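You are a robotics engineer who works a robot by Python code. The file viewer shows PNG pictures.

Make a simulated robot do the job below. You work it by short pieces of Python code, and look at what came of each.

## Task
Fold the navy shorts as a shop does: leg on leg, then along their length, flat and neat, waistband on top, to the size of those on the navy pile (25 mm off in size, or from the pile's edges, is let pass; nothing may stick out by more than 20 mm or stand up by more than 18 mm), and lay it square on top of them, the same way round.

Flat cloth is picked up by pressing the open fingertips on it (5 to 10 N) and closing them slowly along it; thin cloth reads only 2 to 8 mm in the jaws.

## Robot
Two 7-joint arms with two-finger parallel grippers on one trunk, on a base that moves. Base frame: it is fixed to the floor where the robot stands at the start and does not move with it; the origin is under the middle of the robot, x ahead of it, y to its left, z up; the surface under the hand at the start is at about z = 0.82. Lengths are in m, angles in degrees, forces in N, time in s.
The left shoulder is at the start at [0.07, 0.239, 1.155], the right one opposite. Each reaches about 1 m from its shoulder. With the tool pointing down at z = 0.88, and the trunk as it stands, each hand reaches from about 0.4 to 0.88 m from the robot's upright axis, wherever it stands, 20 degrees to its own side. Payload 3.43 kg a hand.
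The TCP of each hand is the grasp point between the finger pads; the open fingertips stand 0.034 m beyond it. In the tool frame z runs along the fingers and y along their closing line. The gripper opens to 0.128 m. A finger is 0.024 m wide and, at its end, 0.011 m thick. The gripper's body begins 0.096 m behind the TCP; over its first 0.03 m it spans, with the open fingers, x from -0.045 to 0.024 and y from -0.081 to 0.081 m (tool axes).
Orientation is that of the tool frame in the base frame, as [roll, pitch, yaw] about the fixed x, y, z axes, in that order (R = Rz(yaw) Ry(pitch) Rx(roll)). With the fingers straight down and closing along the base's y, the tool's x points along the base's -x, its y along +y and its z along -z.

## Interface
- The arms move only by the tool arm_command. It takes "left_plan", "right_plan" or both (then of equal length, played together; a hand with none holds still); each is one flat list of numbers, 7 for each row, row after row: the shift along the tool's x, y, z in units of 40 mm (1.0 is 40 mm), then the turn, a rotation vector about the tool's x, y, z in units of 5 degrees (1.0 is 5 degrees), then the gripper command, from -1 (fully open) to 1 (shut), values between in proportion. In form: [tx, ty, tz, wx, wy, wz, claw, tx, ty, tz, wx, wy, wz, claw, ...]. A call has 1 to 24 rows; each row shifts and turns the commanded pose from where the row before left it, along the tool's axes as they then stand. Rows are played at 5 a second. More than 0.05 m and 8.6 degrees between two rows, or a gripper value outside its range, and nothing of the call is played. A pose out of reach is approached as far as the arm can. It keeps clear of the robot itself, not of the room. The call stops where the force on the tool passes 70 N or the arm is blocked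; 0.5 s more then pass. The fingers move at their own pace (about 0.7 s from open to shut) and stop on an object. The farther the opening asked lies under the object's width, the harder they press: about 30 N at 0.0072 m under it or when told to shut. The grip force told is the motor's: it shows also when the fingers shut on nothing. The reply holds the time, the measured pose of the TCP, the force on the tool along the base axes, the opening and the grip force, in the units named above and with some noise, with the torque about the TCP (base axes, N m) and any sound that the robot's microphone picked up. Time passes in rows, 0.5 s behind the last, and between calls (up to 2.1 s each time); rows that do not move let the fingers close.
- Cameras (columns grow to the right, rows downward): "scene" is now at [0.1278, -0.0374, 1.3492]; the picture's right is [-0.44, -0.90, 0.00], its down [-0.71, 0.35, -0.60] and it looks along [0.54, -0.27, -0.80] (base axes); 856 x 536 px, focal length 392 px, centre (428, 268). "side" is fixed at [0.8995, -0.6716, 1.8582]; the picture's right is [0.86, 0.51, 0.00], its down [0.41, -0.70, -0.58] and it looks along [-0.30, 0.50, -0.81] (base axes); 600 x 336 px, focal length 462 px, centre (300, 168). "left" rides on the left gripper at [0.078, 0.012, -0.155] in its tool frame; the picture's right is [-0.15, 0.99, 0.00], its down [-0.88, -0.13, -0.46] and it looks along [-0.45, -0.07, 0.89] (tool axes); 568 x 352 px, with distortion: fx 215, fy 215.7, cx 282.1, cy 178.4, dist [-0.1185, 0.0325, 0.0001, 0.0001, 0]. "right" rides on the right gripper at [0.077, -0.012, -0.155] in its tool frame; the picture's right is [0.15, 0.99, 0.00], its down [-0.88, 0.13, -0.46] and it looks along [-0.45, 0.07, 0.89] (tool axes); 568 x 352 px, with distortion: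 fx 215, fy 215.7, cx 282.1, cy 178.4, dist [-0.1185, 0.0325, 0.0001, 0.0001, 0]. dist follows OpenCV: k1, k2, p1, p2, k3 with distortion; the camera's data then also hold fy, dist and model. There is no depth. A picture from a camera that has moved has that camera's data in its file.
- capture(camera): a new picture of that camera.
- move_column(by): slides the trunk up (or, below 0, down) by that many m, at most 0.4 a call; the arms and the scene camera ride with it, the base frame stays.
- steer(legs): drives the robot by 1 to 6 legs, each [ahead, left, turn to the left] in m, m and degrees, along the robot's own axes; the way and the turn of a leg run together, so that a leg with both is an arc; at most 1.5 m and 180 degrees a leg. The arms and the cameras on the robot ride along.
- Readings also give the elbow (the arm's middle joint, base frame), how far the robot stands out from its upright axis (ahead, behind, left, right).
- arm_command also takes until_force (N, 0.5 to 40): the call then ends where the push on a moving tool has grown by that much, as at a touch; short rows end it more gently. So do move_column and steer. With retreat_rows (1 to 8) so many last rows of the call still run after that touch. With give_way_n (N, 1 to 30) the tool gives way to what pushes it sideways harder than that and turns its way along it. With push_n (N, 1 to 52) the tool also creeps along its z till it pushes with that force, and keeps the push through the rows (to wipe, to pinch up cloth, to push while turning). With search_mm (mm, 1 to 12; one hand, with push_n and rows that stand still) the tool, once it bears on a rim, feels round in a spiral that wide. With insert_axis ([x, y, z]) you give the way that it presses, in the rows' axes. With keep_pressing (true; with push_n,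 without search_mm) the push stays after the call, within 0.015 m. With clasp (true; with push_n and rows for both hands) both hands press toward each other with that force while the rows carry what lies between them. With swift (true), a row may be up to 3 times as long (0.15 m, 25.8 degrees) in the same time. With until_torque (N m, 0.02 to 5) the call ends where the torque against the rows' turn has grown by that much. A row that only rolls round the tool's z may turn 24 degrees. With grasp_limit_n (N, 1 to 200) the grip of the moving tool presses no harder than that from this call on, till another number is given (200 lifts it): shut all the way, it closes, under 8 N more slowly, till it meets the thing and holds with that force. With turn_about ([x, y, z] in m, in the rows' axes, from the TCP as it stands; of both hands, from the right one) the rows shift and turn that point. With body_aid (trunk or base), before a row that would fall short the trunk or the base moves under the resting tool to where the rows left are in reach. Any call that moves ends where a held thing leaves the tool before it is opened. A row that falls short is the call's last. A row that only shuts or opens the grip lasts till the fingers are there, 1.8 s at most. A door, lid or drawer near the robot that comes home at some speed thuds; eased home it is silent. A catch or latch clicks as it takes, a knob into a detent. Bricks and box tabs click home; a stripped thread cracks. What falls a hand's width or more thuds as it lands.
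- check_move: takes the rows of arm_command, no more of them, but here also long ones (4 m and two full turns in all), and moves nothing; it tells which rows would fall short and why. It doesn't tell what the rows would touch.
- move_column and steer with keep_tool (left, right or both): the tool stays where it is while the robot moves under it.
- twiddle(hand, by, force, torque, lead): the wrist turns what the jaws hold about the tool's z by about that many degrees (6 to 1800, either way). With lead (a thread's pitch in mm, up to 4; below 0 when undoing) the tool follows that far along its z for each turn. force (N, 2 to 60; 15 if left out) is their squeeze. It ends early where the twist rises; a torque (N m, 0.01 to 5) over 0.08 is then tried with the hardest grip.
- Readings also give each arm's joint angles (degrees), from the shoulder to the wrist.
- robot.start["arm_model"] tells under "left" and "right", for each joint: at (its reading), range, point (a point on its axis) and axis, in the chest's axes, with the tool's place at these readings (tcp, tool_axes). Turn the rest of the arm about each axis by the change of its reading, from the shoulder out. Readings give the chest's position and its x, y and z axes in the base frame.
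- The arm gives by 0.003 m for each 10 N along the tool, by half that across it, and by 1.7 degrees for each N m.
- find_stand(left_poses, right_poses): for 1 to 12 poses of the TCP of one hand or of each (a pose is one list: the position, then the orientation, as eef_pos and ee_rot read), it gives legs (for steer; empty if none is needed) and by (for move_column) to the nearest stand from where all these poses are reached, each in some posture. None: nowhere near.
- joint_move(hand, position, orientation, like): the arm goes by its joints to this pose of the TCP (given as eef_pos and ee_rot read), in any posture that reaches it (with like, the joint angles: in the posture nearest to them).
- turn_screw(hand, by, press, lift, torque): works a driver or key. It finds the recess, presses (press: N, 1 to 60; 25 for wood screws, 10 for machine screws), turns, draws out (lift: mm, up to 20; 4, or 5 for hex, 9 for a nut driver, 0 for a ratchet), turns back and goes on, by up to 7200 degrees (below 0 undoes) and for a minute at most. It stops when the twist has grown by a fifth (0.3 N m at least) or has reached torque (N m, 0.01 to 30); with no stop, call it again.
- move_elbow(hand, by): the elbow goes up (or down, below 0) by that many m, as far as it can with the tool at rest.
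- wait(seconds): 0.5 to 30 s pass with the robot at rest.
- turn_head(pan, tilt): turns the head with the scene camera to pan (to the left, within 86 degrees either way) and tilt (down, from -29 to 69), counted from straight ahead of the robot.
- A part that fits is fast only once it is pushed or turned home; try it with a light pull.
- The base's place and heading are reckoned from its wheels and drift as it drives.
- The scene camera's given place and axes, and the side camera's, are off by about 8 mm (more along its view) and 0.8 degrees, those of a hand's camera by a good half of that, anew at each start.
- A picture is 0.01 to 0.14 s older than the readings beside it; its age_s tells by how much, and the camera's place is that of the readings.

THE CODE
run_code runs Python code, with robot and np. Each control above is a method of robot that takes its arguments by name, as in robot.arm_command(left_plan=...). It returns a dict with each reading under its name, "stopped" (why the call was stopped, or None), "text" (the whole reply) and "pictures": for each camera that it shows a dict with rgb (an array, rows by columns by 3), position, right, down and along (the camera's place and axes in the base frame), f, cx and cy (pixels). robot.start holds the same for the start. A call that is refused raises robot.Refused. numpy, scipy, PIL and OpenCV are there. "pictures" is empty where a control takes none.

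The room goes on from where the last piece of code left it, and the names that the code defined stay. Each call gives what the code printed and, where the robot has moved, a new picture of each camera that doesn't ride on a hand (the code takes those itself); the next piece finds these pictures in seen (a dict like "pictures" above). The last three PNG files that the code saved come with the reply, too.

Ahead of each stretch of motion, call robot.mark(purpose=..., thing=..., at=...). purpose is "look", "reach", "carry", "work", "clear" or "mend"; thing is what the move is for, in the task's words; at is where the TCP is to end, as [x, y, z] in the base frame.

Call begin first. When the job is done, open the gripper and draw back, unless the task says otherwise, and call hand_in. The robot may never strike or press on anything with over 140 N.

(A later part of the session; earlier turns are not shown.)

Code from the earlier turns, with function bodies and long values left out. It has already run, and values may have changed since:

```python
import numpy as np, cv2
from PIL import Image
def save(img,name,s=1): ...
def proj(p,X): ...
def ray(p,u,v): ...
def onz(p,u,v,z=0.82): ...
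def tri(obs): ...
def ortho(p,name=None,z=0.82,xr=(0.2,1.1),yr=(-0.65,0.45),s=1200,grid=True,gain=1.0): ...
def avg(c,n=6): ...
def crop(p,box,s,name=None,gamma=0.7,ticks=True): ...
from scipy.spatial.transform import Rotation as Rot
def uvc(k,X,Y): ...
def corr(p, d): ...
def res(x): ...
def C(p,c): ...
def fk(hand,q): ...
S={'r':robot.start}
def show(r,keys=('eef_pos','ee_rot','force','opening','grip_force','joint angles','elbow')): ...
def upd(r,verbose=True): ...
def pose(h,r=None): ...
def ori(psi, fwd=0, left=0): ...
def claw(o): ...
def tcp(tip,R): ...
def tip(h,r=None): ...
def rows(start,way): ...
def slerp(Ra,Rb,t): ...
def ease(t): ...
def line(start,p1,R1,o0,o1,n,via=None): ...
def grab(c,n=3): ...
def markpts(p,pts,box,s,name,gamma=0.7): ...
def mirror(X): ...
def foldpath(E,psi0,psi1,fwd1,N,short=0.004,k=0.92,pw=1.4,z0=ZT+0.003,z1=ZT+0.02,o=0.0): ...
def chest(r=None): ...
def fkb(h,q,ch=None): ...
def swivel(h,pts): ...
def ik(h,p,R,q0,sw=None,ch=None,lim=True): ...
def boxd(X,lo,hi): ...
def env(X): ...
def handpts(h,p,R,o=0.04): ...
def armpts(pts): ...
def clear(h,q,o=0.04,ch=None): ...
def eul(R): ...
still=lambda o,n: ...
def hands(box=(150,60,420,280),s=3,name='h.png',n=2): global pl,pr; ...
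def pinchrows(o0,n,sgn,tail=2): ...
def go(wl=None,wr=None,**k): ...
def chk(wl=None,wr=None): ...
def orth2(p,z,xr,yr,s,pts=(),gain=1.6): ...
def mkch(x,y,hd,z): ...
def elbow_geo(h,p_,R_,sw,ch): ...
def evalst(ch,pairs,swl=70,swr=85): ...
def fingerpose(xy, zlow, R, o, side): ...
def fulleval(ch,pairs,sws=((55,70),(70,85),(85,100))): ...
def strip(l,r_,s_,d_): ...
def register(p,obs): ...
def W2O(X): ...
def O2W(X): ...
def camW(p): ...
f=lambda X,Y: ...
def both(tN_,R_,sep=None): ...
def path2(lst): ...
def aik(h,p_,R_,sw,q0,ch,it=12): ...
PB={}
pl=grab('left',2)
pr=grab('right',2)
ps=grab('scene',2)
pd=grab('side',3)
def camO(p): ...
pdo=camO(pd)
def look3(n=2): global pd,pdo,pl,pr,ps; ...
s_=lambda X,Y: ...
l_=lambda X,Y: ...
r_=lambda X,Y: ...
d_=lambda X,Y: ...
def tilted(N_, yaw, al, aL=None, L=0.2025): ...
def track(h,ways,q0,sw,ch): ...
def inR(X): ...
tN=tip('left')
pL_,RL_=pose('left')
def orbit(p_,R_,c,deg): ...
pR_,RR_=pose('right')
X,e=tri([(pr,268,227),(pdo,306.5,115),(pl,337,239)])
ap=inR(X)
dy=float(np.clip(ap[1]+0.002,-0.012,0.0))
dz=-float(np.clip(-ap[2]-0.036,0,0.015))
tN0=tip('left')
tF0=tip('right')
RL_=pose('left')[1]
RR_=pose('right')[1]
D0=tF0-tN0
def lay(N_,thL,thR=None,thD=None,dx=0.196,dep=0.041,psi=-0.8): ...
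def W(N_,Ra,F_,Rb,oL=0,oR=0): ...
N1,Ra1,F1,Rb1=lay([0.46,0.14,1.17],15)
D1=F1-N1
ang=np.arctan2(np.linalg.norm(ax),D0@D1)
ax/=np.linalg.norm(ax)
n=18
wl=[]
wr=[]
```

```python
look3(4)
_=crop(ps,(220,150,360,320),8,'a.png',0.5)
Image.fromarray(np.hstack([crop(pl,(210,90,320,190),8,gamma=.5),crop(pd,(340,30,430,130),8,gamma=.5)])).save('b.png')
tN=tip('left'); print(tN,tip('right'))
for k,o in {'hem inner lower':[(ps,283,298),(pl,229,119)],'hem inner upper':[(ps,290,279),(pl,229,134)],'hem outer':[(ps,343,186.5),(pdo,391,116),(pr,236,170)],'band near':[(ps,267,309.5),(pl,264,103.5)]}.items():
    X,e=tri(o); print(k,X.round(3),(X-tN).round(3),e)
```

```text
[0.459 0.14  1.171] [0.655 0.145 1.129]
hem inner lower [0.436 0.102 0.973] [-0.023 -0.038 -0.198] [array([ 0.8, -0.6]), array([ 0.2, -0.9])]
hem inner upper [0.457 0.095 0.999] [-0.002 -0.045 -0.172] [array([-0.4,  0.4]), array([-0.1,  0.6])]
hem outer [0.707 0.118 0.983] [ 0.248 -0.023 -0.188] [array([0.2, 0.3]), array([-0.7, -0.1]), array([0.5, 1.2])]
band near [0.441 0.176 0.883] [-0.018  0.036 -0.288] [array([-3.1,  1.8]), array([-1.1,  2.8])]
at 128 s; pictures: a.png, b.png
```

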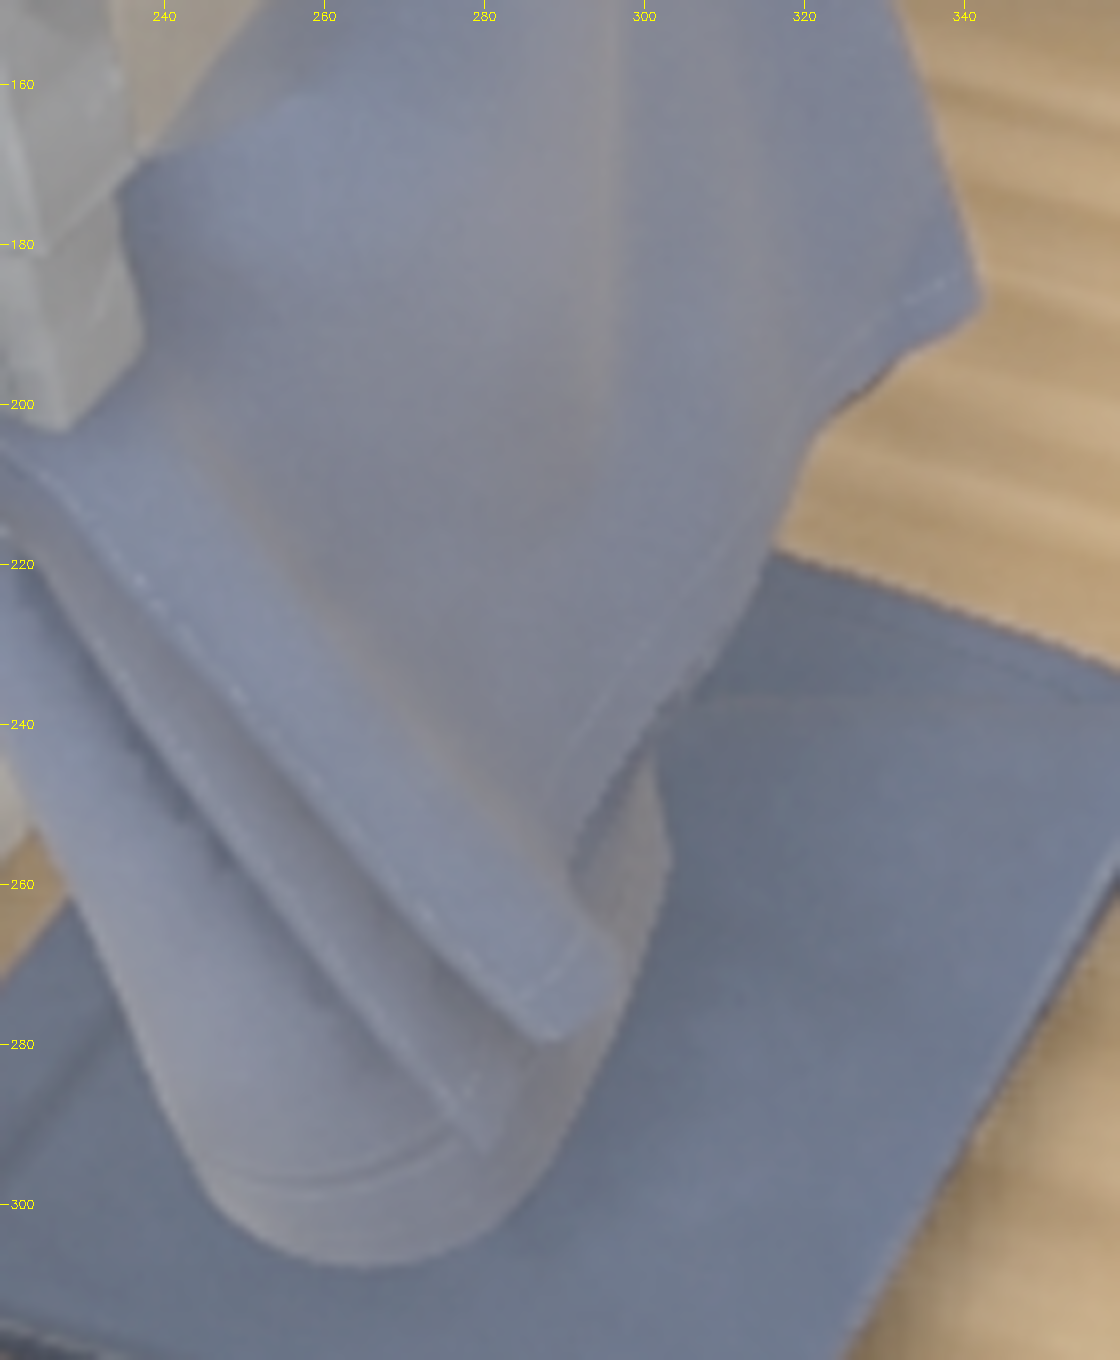

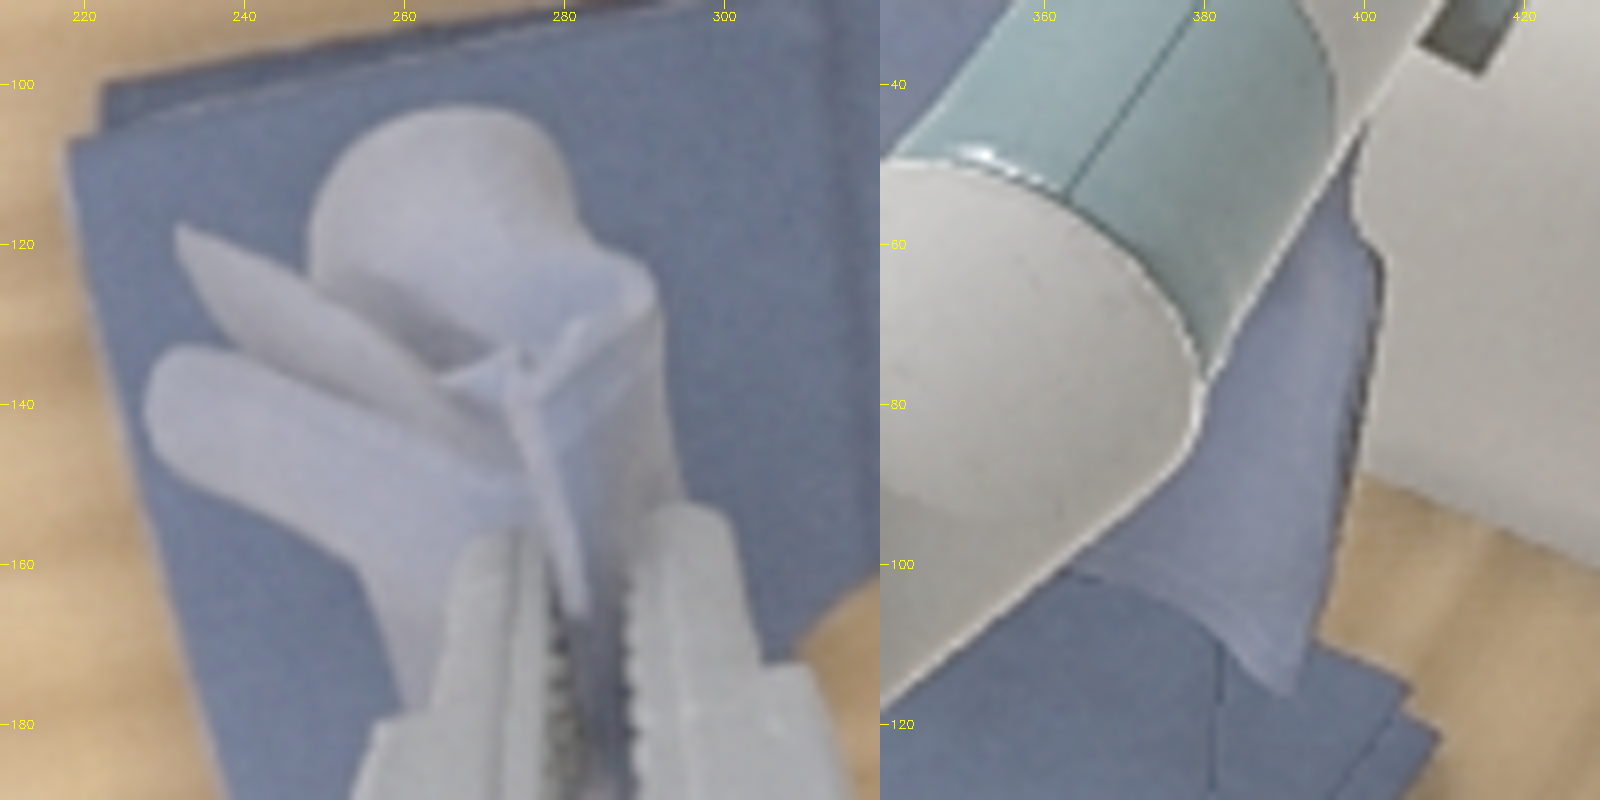

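```python
from scipy.interpolate import PchipInterpolator
def laypath(keys,n,**kw):
    # keys: rows of (x,y,z,thL,thR,thD); even arc-length steps with soft ends
    K=np.array(keys,float); s=np.r_[0,np.cumsum(np.linalg.norm(np.diff(K[:,:3],axis=0),axis=1))]; f=PchipInterpolator(s/s[-1],K)
    wl=[];wr=[]
    for i in range(1,n+1):
        k=f(ease(i/n)*.6+.4*i/n); a,b=W(*lay(k[:3],k[3],k[4],k[5],**kw)); wl.append(a); wr.append(b)
    return wl,wr
t0=tip('left')
wl,wr=laypath([[*t0,15,15,9],[0.463,0.25,1.165,24,24,14],[0.464,0.32,1.148,30,30,17],[0.464,0.336,1.125,31,31,18]],16,dx=0.199)
q=np.array(S['r']['left_joint angles']); print('swivel',swivel('left',fkb('left',q)[2]))
for sw in (60,70,80):
    qa,e,pts,m=aik('left',wl[-1][0],wl[-1][1],sw,q,chest()); print(sw,qa.round(),pts[3].round(3),round(env(armpts(pts))['left'].min()-.06,3))
print(env(handpts('right',wr[-1][0],wr[-1][1].as_matrix(),0.01))['left'].min())
if chk(wl,wr): r=go(wl,wr)
def shots(sb=(80,70,380,370),ss=4):
    look3(2)
    crop(ps,sb,ss,'a.png',0.55)
    Image.fromarray(np.hstack([crop(pl,(100,20,400,280),3,gamma=.55),crop(pr,(100,0,400,260),3,gamma=.55)])).save('b.png')
    crop(pd,(270,0,450,180),5,'c.png',0.55)
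    print(tip('left'),tip('right'))
shots()
```

```text
swivel 69.87411433772485
60 [ 113.   17. -119.   90.  -96.   82. -154.] [0.153 0.278 1.461] 0.067
70 [ 107.   20. -109.   90. -102.   90. -155.] [0.147 0.295 1.422] 0.049
80 [ 100.   22.  -99.   90. -109.   98. -157.] [0.145 0.306 1.382] 0.038
0.03160277962223662
every row is in reach
t 133.2 stopped: None
  left {'eef_pos': [0.4642, 0.3188, 1.154], 'ee_rot': [149.3, -0.5, 179.2], 'force': [-0.8, -0.4, -0.8], 'opening': 0.007, 'grip_force': 13.8, 'joint angles': [110.7, 19.1, -114.3, 91.4, -98.7, 86.2, -153.7], 'elbow': [0.146, 0.285, 1.447]}
  right {'eef_pos': [0.6703, 0.333, 1.1142], 'ee_rot': [148.7, -10.6, -174.4], 'force': [0.5, -0.7, -1.8], 'opening': 0.011, 'grip_force': 26.9, 'joint angles': [89.0, -6.4, -74.9, 10.7, -78.4, 72.0, -126.6], 'elbow': [0.519, -0.067, 1.315]}
  base [0.0508, -0.288, 43.2] chest [0.055, -0.2822, 1.3133] out [0.92, 0.3, 0.43, 0.3]
[0.464 0.336 1.125] [0.663 0.35  1.086]
at 134 s; pictures: scene, side, a.png, b.png, c.png
```

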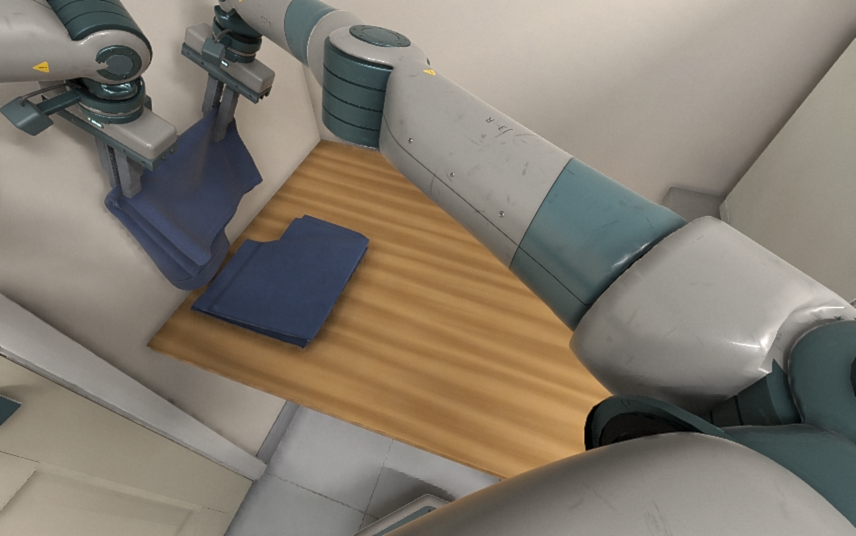

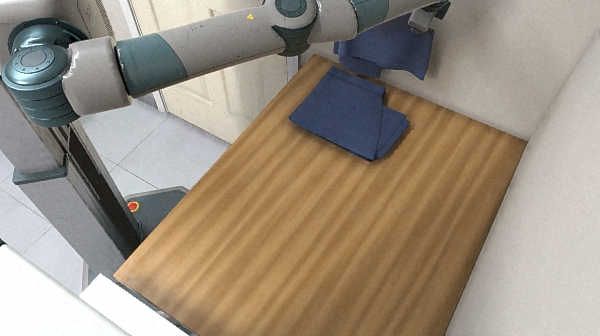

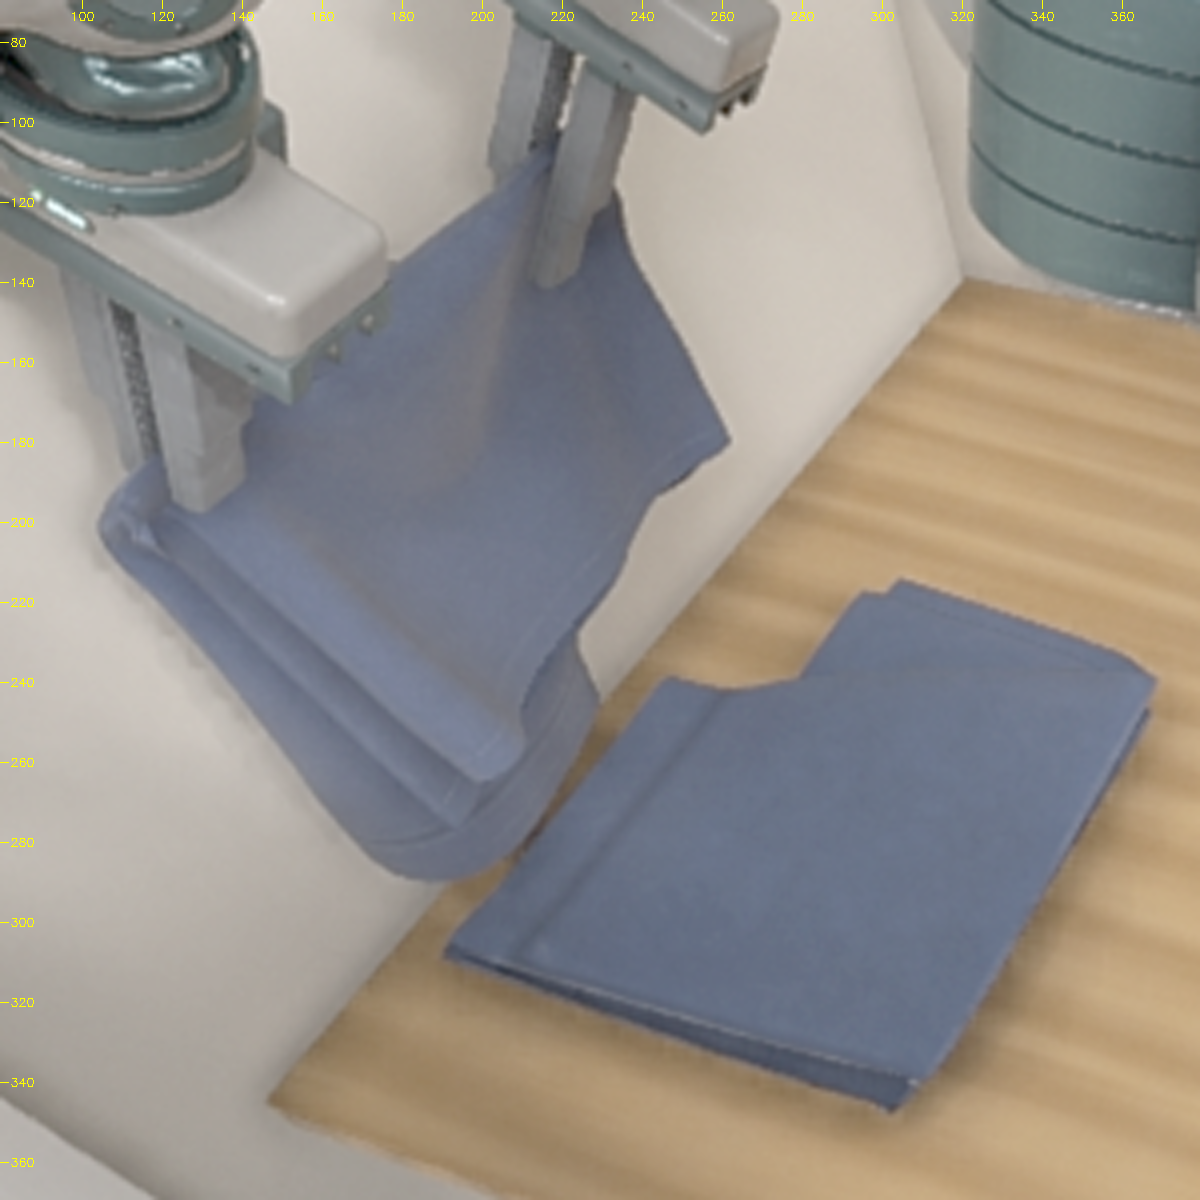

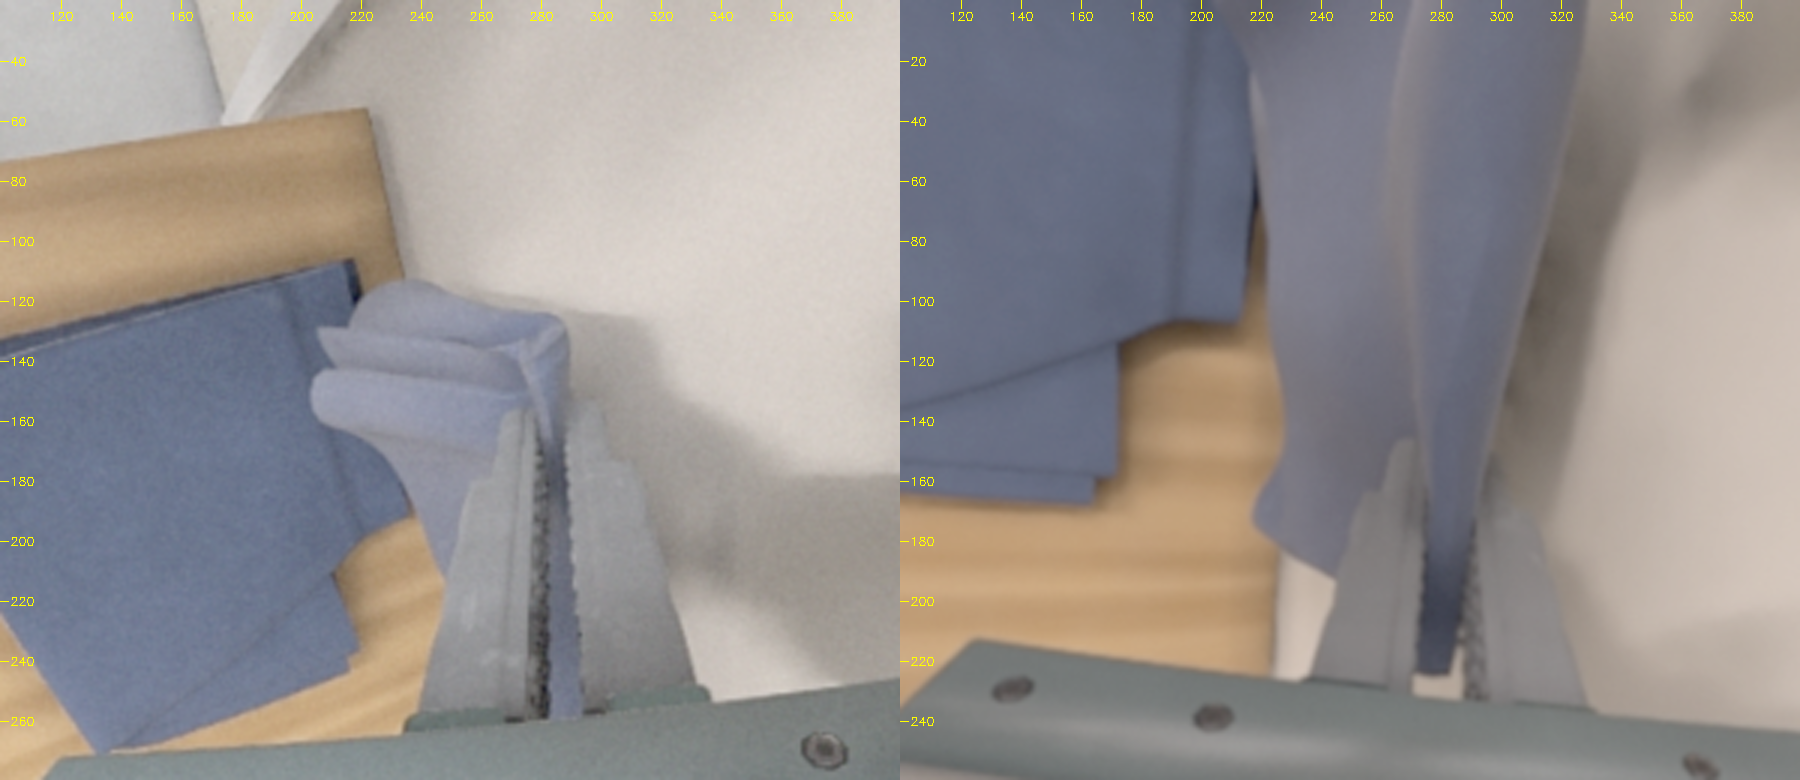

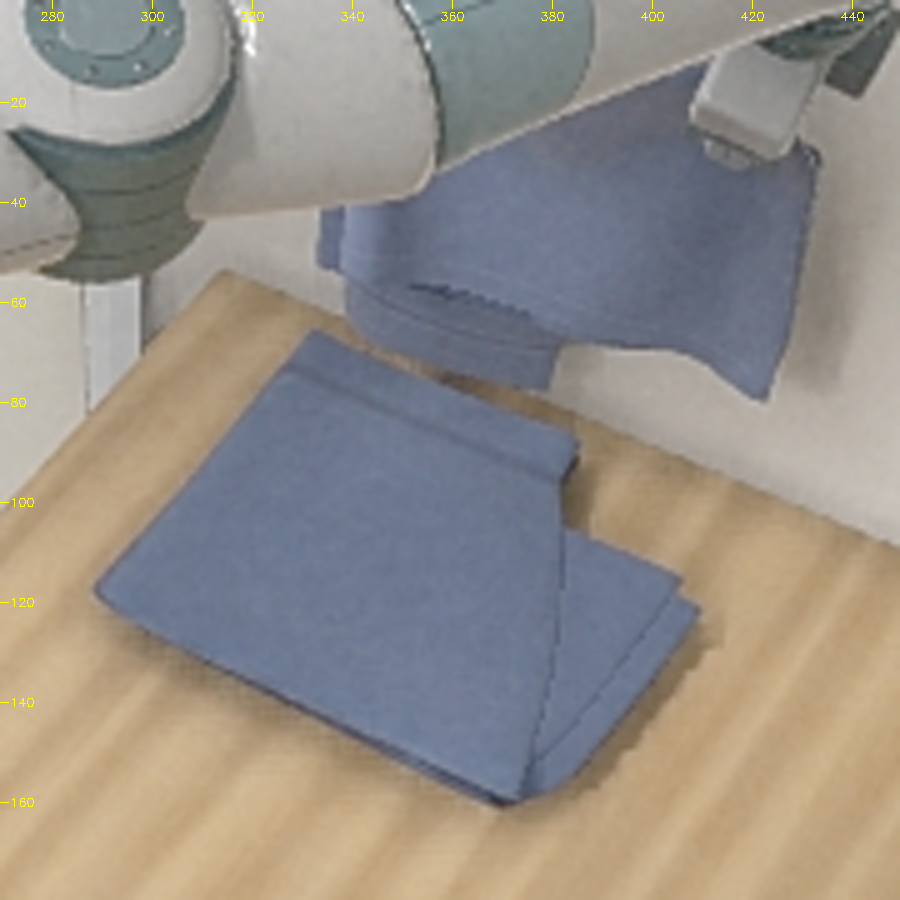

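```python
print(tip('left'),tip('right'))
```

```text
[0.464 0.336 1.125] [0.663 0.35  1.086]
at 134 s; pictures: none, as the robot has not moved
```

```python
shots()
```

```text
[0.464 0.336 1.125] [0.663 0.35  1.086]
at 134 s; pictures: a.png, b.png, c.png
```

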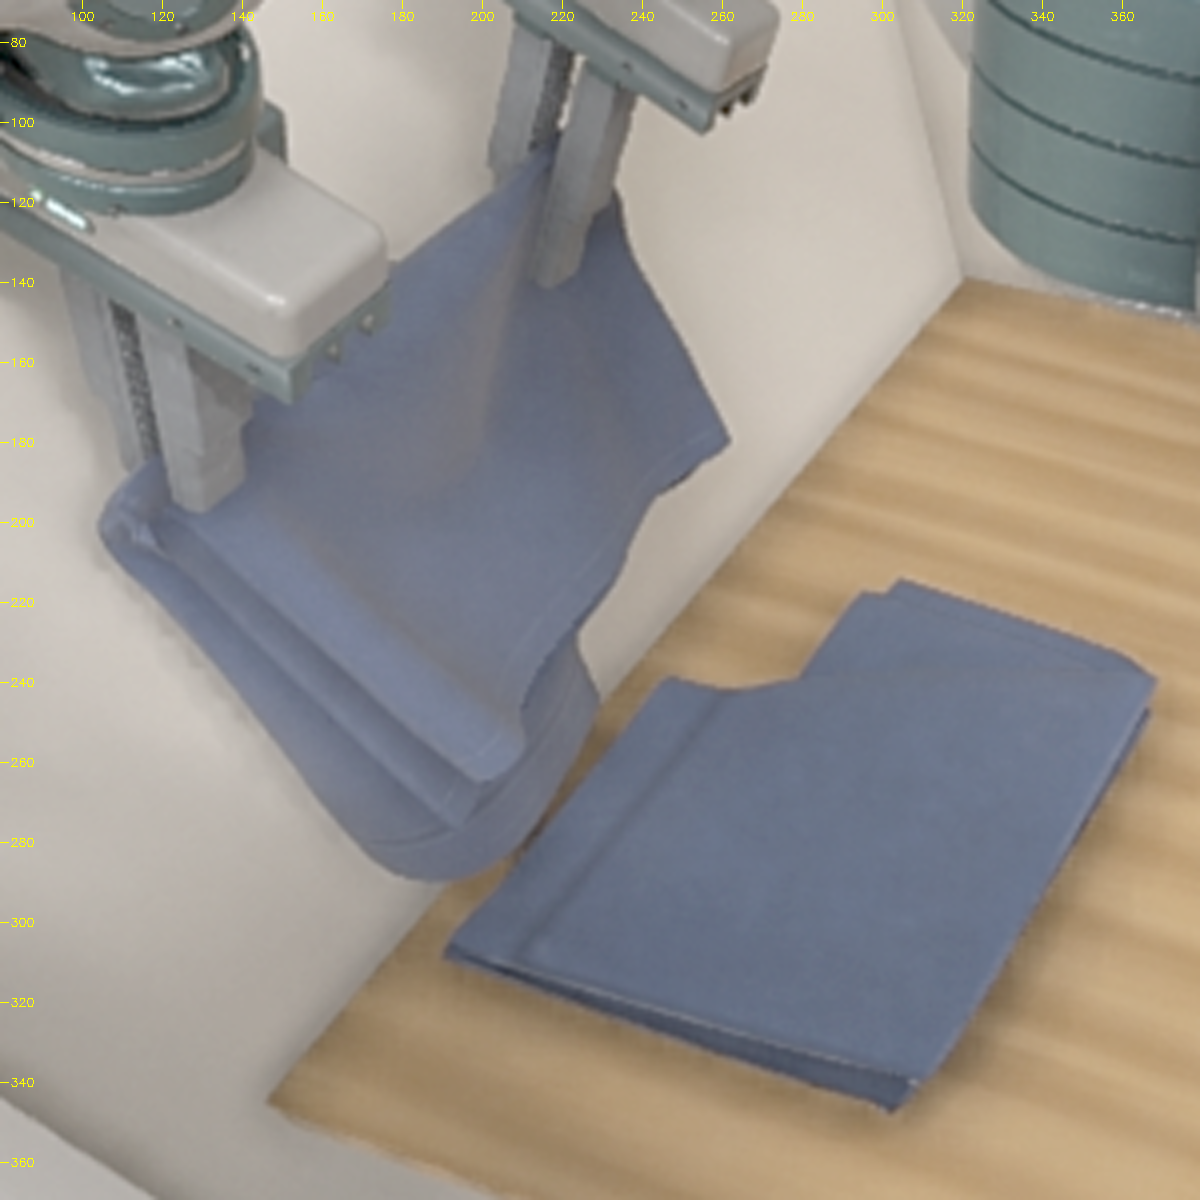

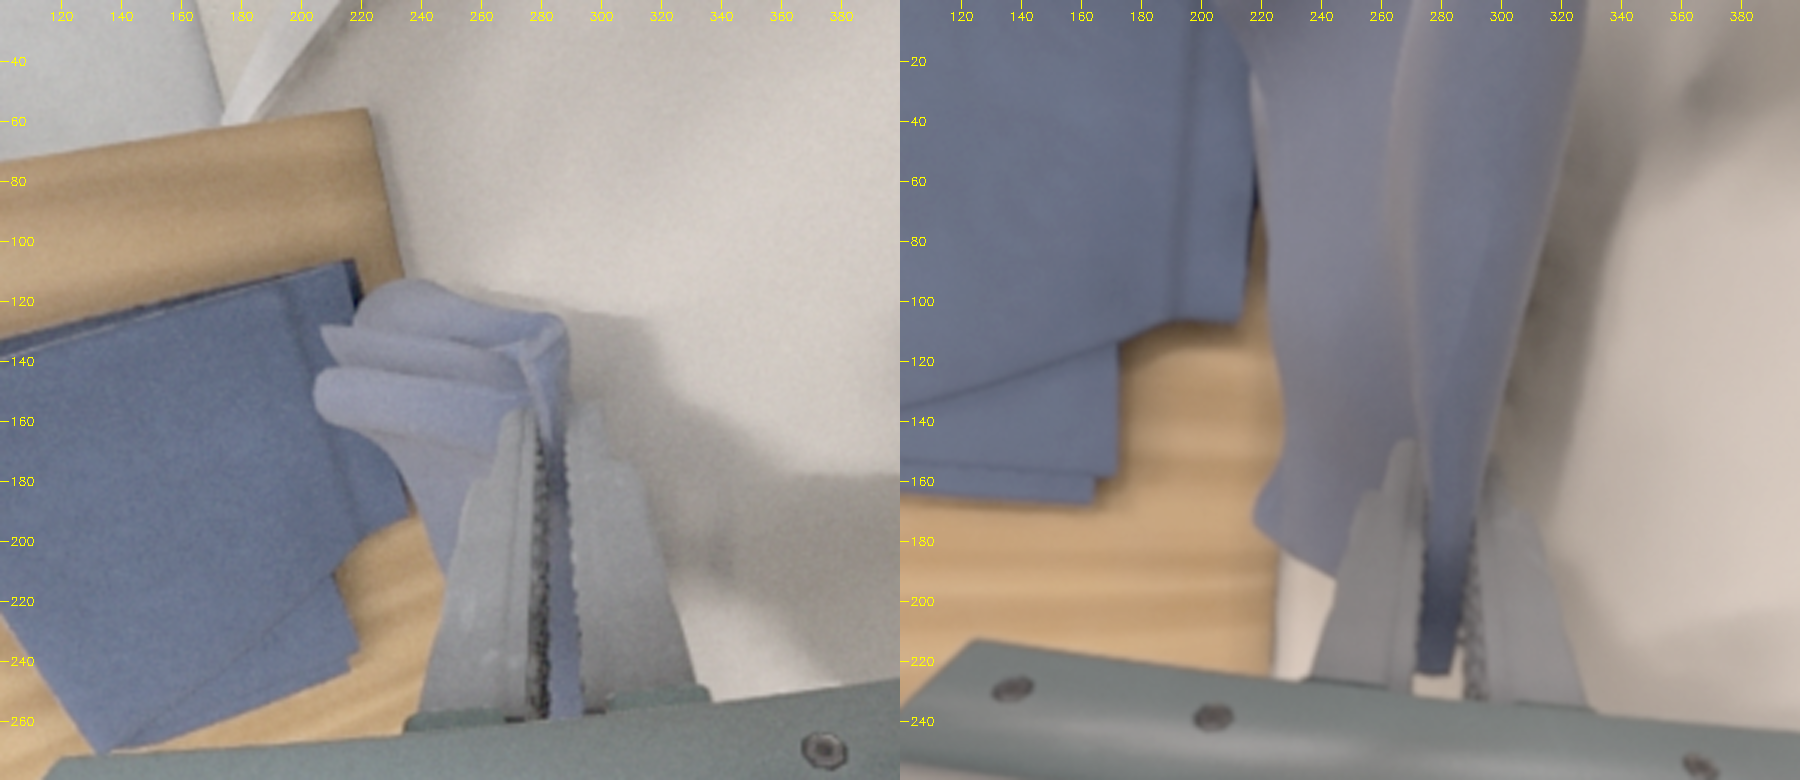

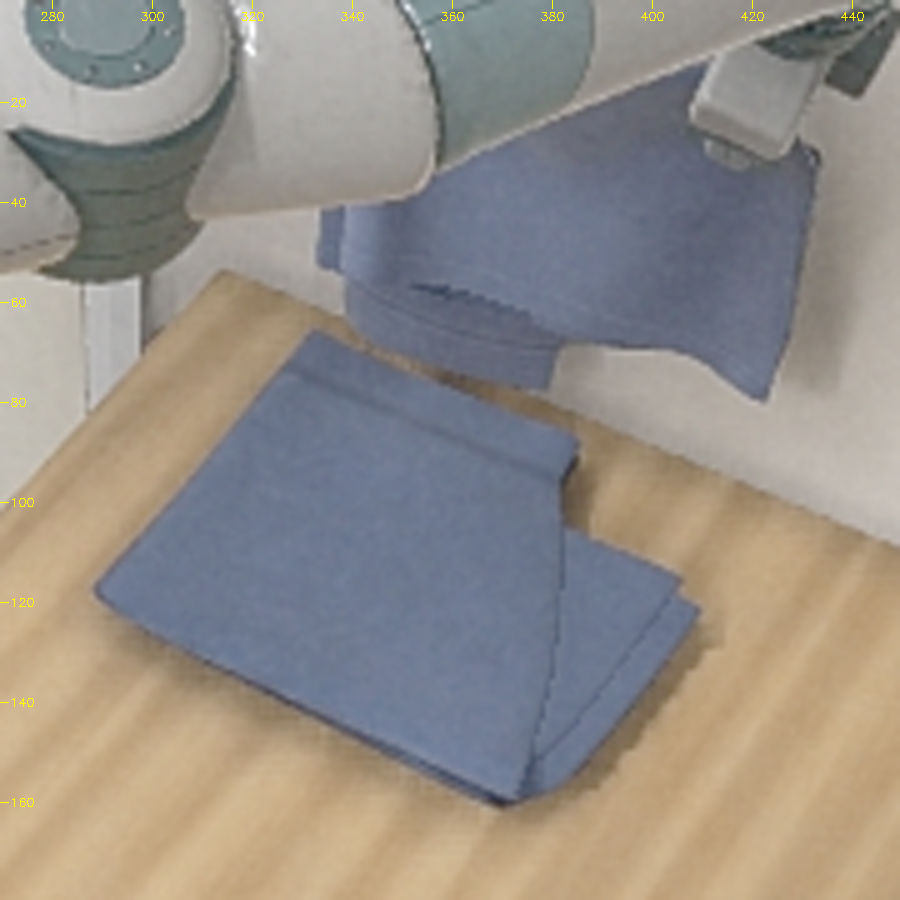

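```python
def ony(p,u,v,y):
    d=ray(p,u,v); t=(y-p['position'][1])/d[1]; return p['position']+t*d
for y in (0.35,0.365,0.38):
    print('y',y)
    print(' side band near', ony(pdo,338.5,58,y), ony(pdo,342,66,y),' band far',ony(pdo,379,77.5,y))
    print(' scene band near', ony(ps,172,284,y), ony(ps,190,290,y),' band far',ony(ps,229,244,y))
    print(' left band near', ony(pl,235,113,y))
print('band far',tri([(pdo,379,77.5),(ps,229,245)]))
print('outer hem far',tri([(pdo,422.5,79.5),(ps,262,179.5)]))
print('inner leg near hem',tri([(pdo,333,52),(ps,193,275),(pl,207,128)]))
print('outer leg near hem',tri([(pdo,339,55),(ps,200,265),(pl,206,144)]))
print('fold near',tri([(ps,105,200),(pl,286,125)]))
print('fold far',tri([(ps,233,118),(pdo,433,31)]))
print(PB)
```

```text
y 0.35
 side band near [0.445 0.35  0.881] [0.46  0.35  0.855]  band far [0.586 0.35  0.867]
 scene band near [0.426 0.35  0.918] [0.445 0.35  0.872]  band far [0.574 0.35  0.869]
 left band near [0.428 0.35  0.969]
y 0.365
 side band near [0.438 0.365 0.866] [0.453 0.365 0.84 ]  band far [0.581 0.365 0.852]
 scene band near [0.433 0.365 0.902] [0.452 0.365 0.856]  band far [0.584 0.365 0.853]
 left band near [0.435 0.365 0.921]
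y 0.38
 side band near [0.431 0.38  0.852] [0.446 0.38  0.825]  band far [0.577 0.38  0.838]
 scene band near [0.44  0.38  0.887] [0.459 0.38  0.839]  band far [0.595 0.38  0.836]
 left band near [0.442 0.38  0.872]
band far (array([0.582, 0.364, 0.853]), [array([-0.1,  0.1]), array([-0.2, -0.2])])
outer hem far (array([0.718, 0.332, 0.938]), [array([-0.,  0.]), array([-0., -0.])])
inner leg near hem (array([0.445, 0.309, 0.936]), [array([ 0.4, -0.4]), array([-0.4,  1. ]), array([-0.6,  0.8])])
outer leg near hem (array([0.467, 0.302, 0.942]), [array([ 0., -1.]), array([2.1, 0.9]), array([0.9, 0.1])])
fold near (array([0.429, 0.342, 1.127]), [array([-1.7,  0.9]), array([-0.6,  2.8])])
fold far (array([0.708, 0.33 , 1.098]), [array([-1.2, -1.2]), array([-0.5,  1.1])])
{'pHem1': array([0.735, 0.261, 0.834]), 'pHem2': array([0.714, 0.275, 0.839]), 'pWF': array([0.617, 0.348, 0.841]), 'pWN': array([0.425, 0.351, 0.84 ]), 'pFN': array([0.429, 0.086, 0.839]), 'pFF': array([0.701, 0.078, 0.838]), 'pFNlow': array([0.415, 0.097, 0.828]), 'Tnl': array([0.333, 0.395, 0.82 ])}
at 134 s; pictures: none, as the robot has not moved
```

```python
look3(4)
crop(ps,(150,200,270,300),10,'a.png',0.5)
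crop(pdo,(325,30,435,100),12,'b.png',0.5)
Image.fromarray(np.vstack([crop(pl,(0,0,568,352),2,gamma=.55),crop(pr,(0,0,568,352),2,gamma=.55)])).save('c.png')
for X in ([0.62,0.38,0.86],[0.62,0.38,0.88],[0.60,0.385,0.86]): print(proj(pdo,np.array(X)),proj(ps,np.array(X)),proj(pr,np.array(X)))
```

```text
[392.848  77.236] [231.338 229.02 ] [233.808 110.323]
[393.955  72.368] [227.82  222.912] [237.658 110.594]
[387.572  73.956] [224.205 234.739] [237.275  99.605]
at 134 s; pictures: a.png, b.png, c.png
```

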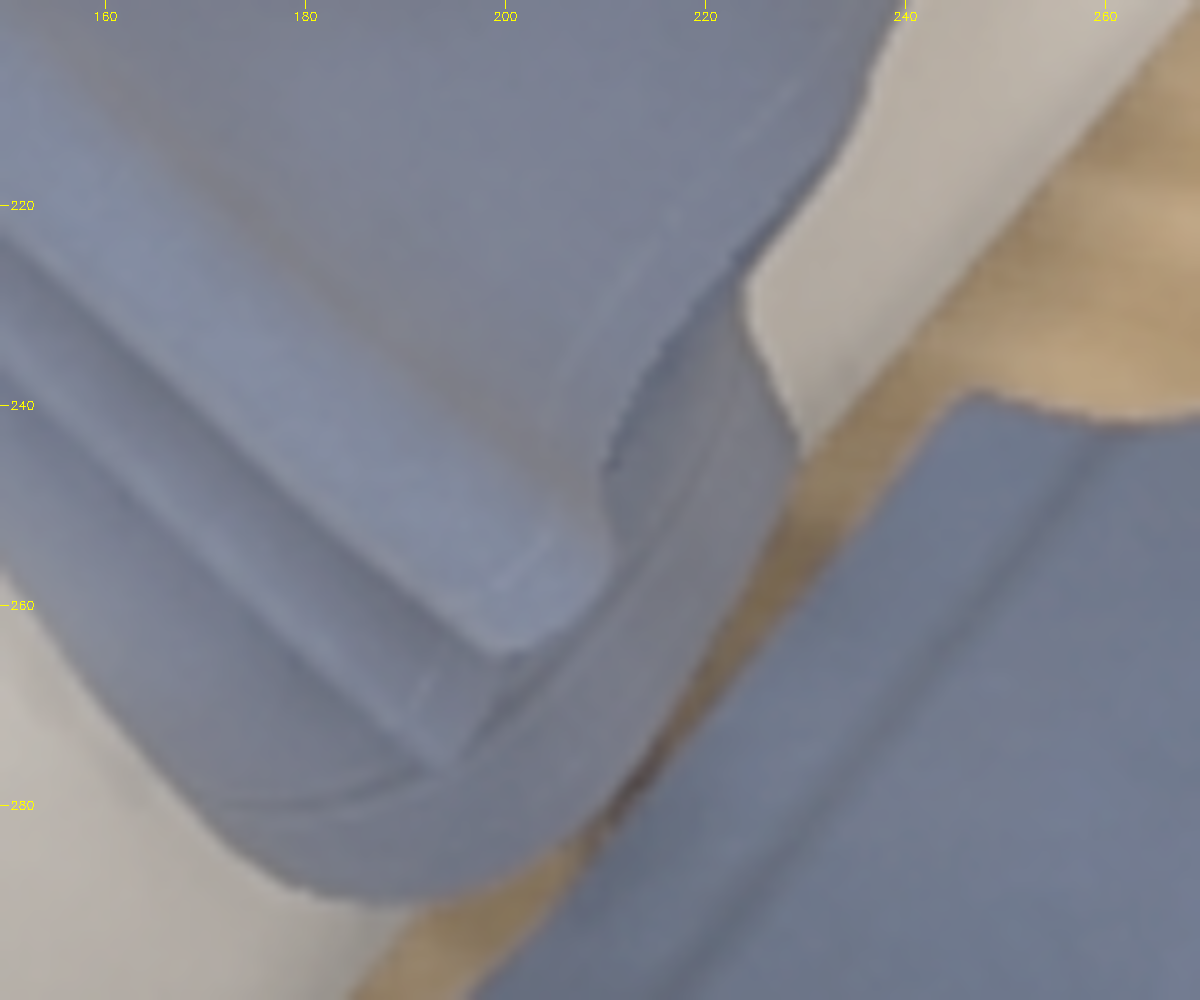

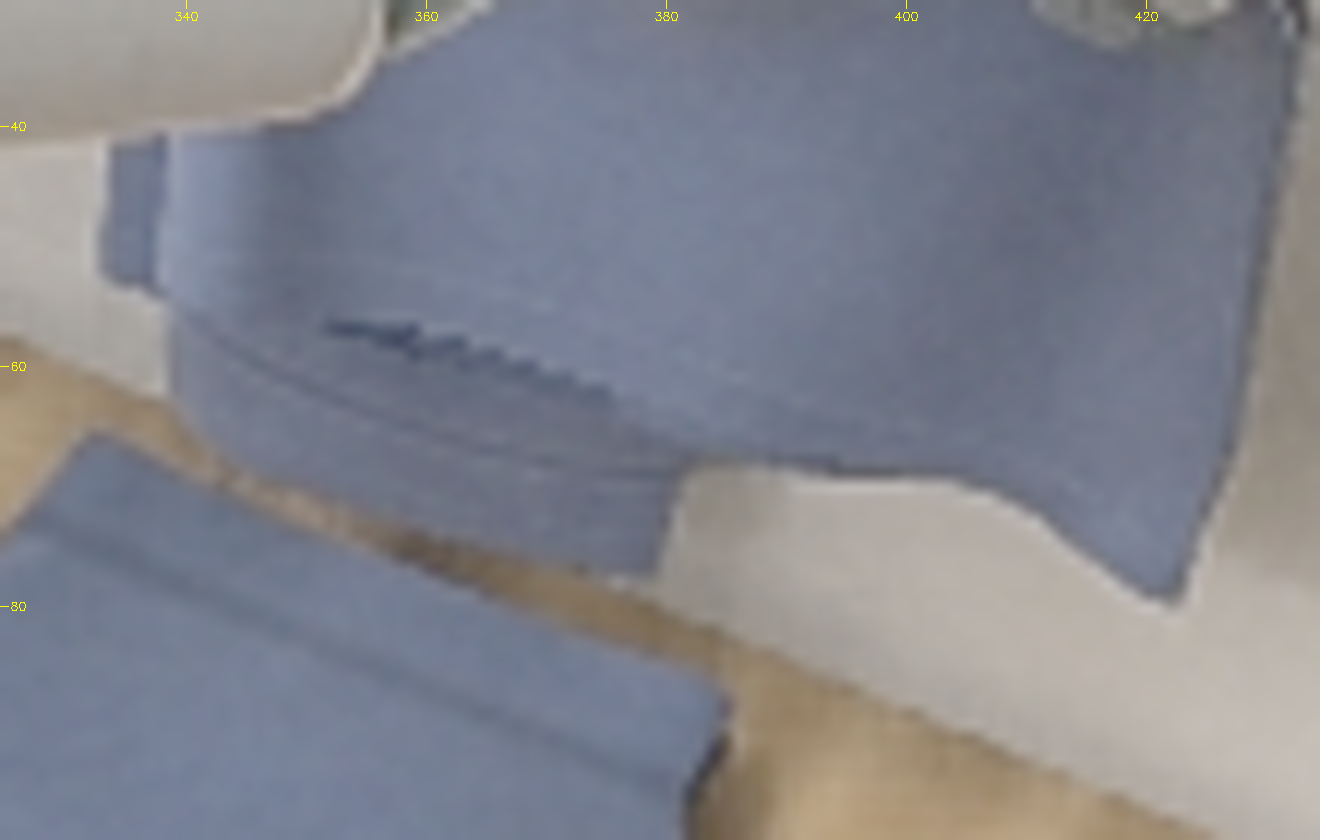

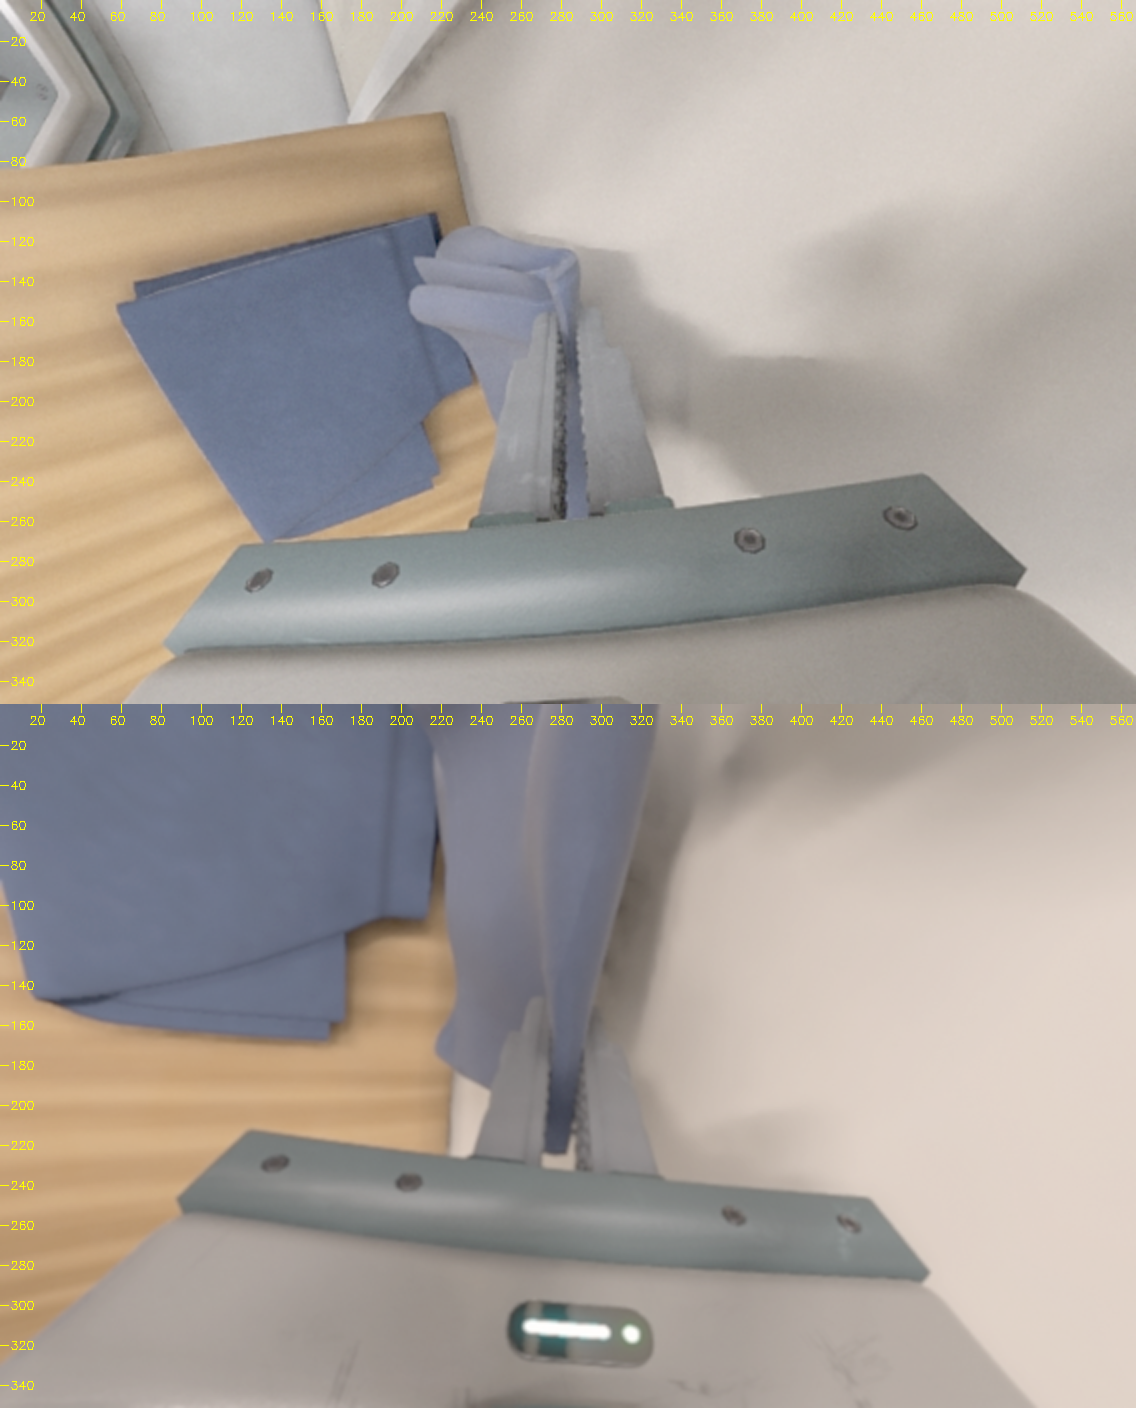

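```python
sc=np.array([(172,283),(176,287),(181,289),(188,290),(196,289),(203,286),(209,281),(215,274),(220,265),(225,255),(229.5,245)],float)
from scipy.interpolate import interp1d
t=np.linspace(0,1,len(sc)); scd=interp1d(t,sc,axis=0)(np.linspace(0,1,200))
for u,v in [(339,62),(341,66),(345,69.5),(350,72),(356,74),(362,75.5),(370,77),(379,77.5)]:
    best=min(((np.abs(np.concatenate(tri([(pdo,u,v),(ps,a,b)])[1])).sum(),a,b) for a,b in scd))
    print((u,v),np.round(best,1),tri([(pdo,u,v),(ps,best[1],best[2])])[0])
keys=[[0.464,0.336,1.125,31,31,18],[0.464,0.336,1.10,32,32,18],[0.464,0.326,1.075,34,34,20],[0.464,0.312,1.05,36,36,22],[0.464,0.297,1.03,38,38,24]]
wl,wr=laypath(keys,12,dx=0.199)
chk(wl,wr)
```

```text
(339, 62) [  0.  194.2 289.2] [0.45  0.346 0.87 ]
(341, 66) [  0.  204.4 284.9] [0.464 0.332 0.871]
(345, 69.5) [  1.6 208.9 281.1] [0.478 0.334 0.863]
(350, 72) [  1.1 208.9 281.1] [0.488 0.353 0.842]
(356, 74) [  0.  201.4 286.7] [0.492 0.398 0.798]
(362, 75.5) [  0.  195.4 289.1] [0.498 0.439 0.761]
(370, 77) [  0.  188.9 289.9] [0.51  0.49  0.719]
(379, 77.5) [  0.  181.4 289.1] [0.524 0.548 0.677]
every row is in reach
at 134 s; pictures: scene, side
```

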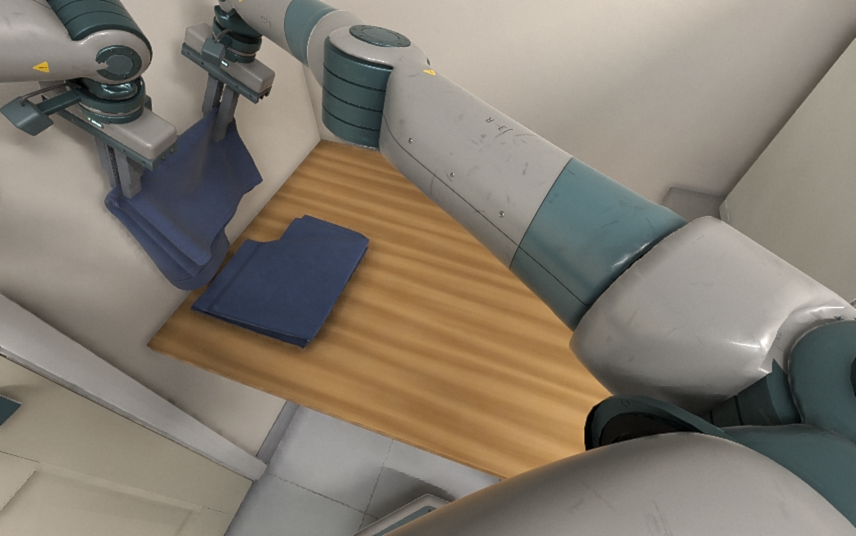

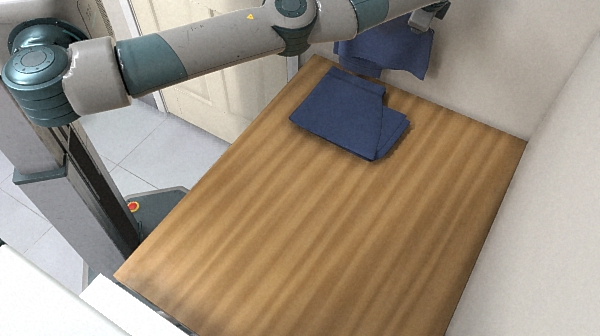

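```python
robot.mark(purpose='carry',thing='folded navy shorts onto the navy pile',at=[float(x) for x in wl[-1][0]])
r=go(wl,wr); print(r['stopped'],r['left_force'] if 'left_force' in r else [k for k in r.keys()])
shots()
```

```text
t 137.2 stopped: None
  left {'eef_pos': [0.4649, 0.2759, 1.0568], 'ee_rot': [141.8, -0.2, 179.6], 'force': [-1.2, -0.7, -0.8], 'opening': 0.007, 'grip_force': 13.8, 'joint angles': [103.4, 12.8, -120.0, 96.8, -109.8, 86.7, -137.3], 'elbow': [0.193, 0.269, 1.397]}
  right {'eef_pos': [0.6698, 0.2876, 1.0206], 'ee_rot': [141.4, -9.9, -173.1], 'force': [0.8, -0.1, -1.4], 'opening': 0.011, 'grip_force': 27.8, 'joint angles': [76.6, 13.8, -77.4, 50.1, -82.7, 55.3, -112.8], 'elbow': [0.6151, -0.182, 1.224]}
  base [0.0508, -0.288, 43.2] chest [0.0554, -0.2831, 1.3142] out [0.88, 0.3, 0.38, 0.39]
None [-1.2, -0.7, -0.8]
[0.465 0.297 1.03 ] [0.663 0.308 0.994]
at 137 s; pictures: scene, side, a.png, b.png, c.png
```

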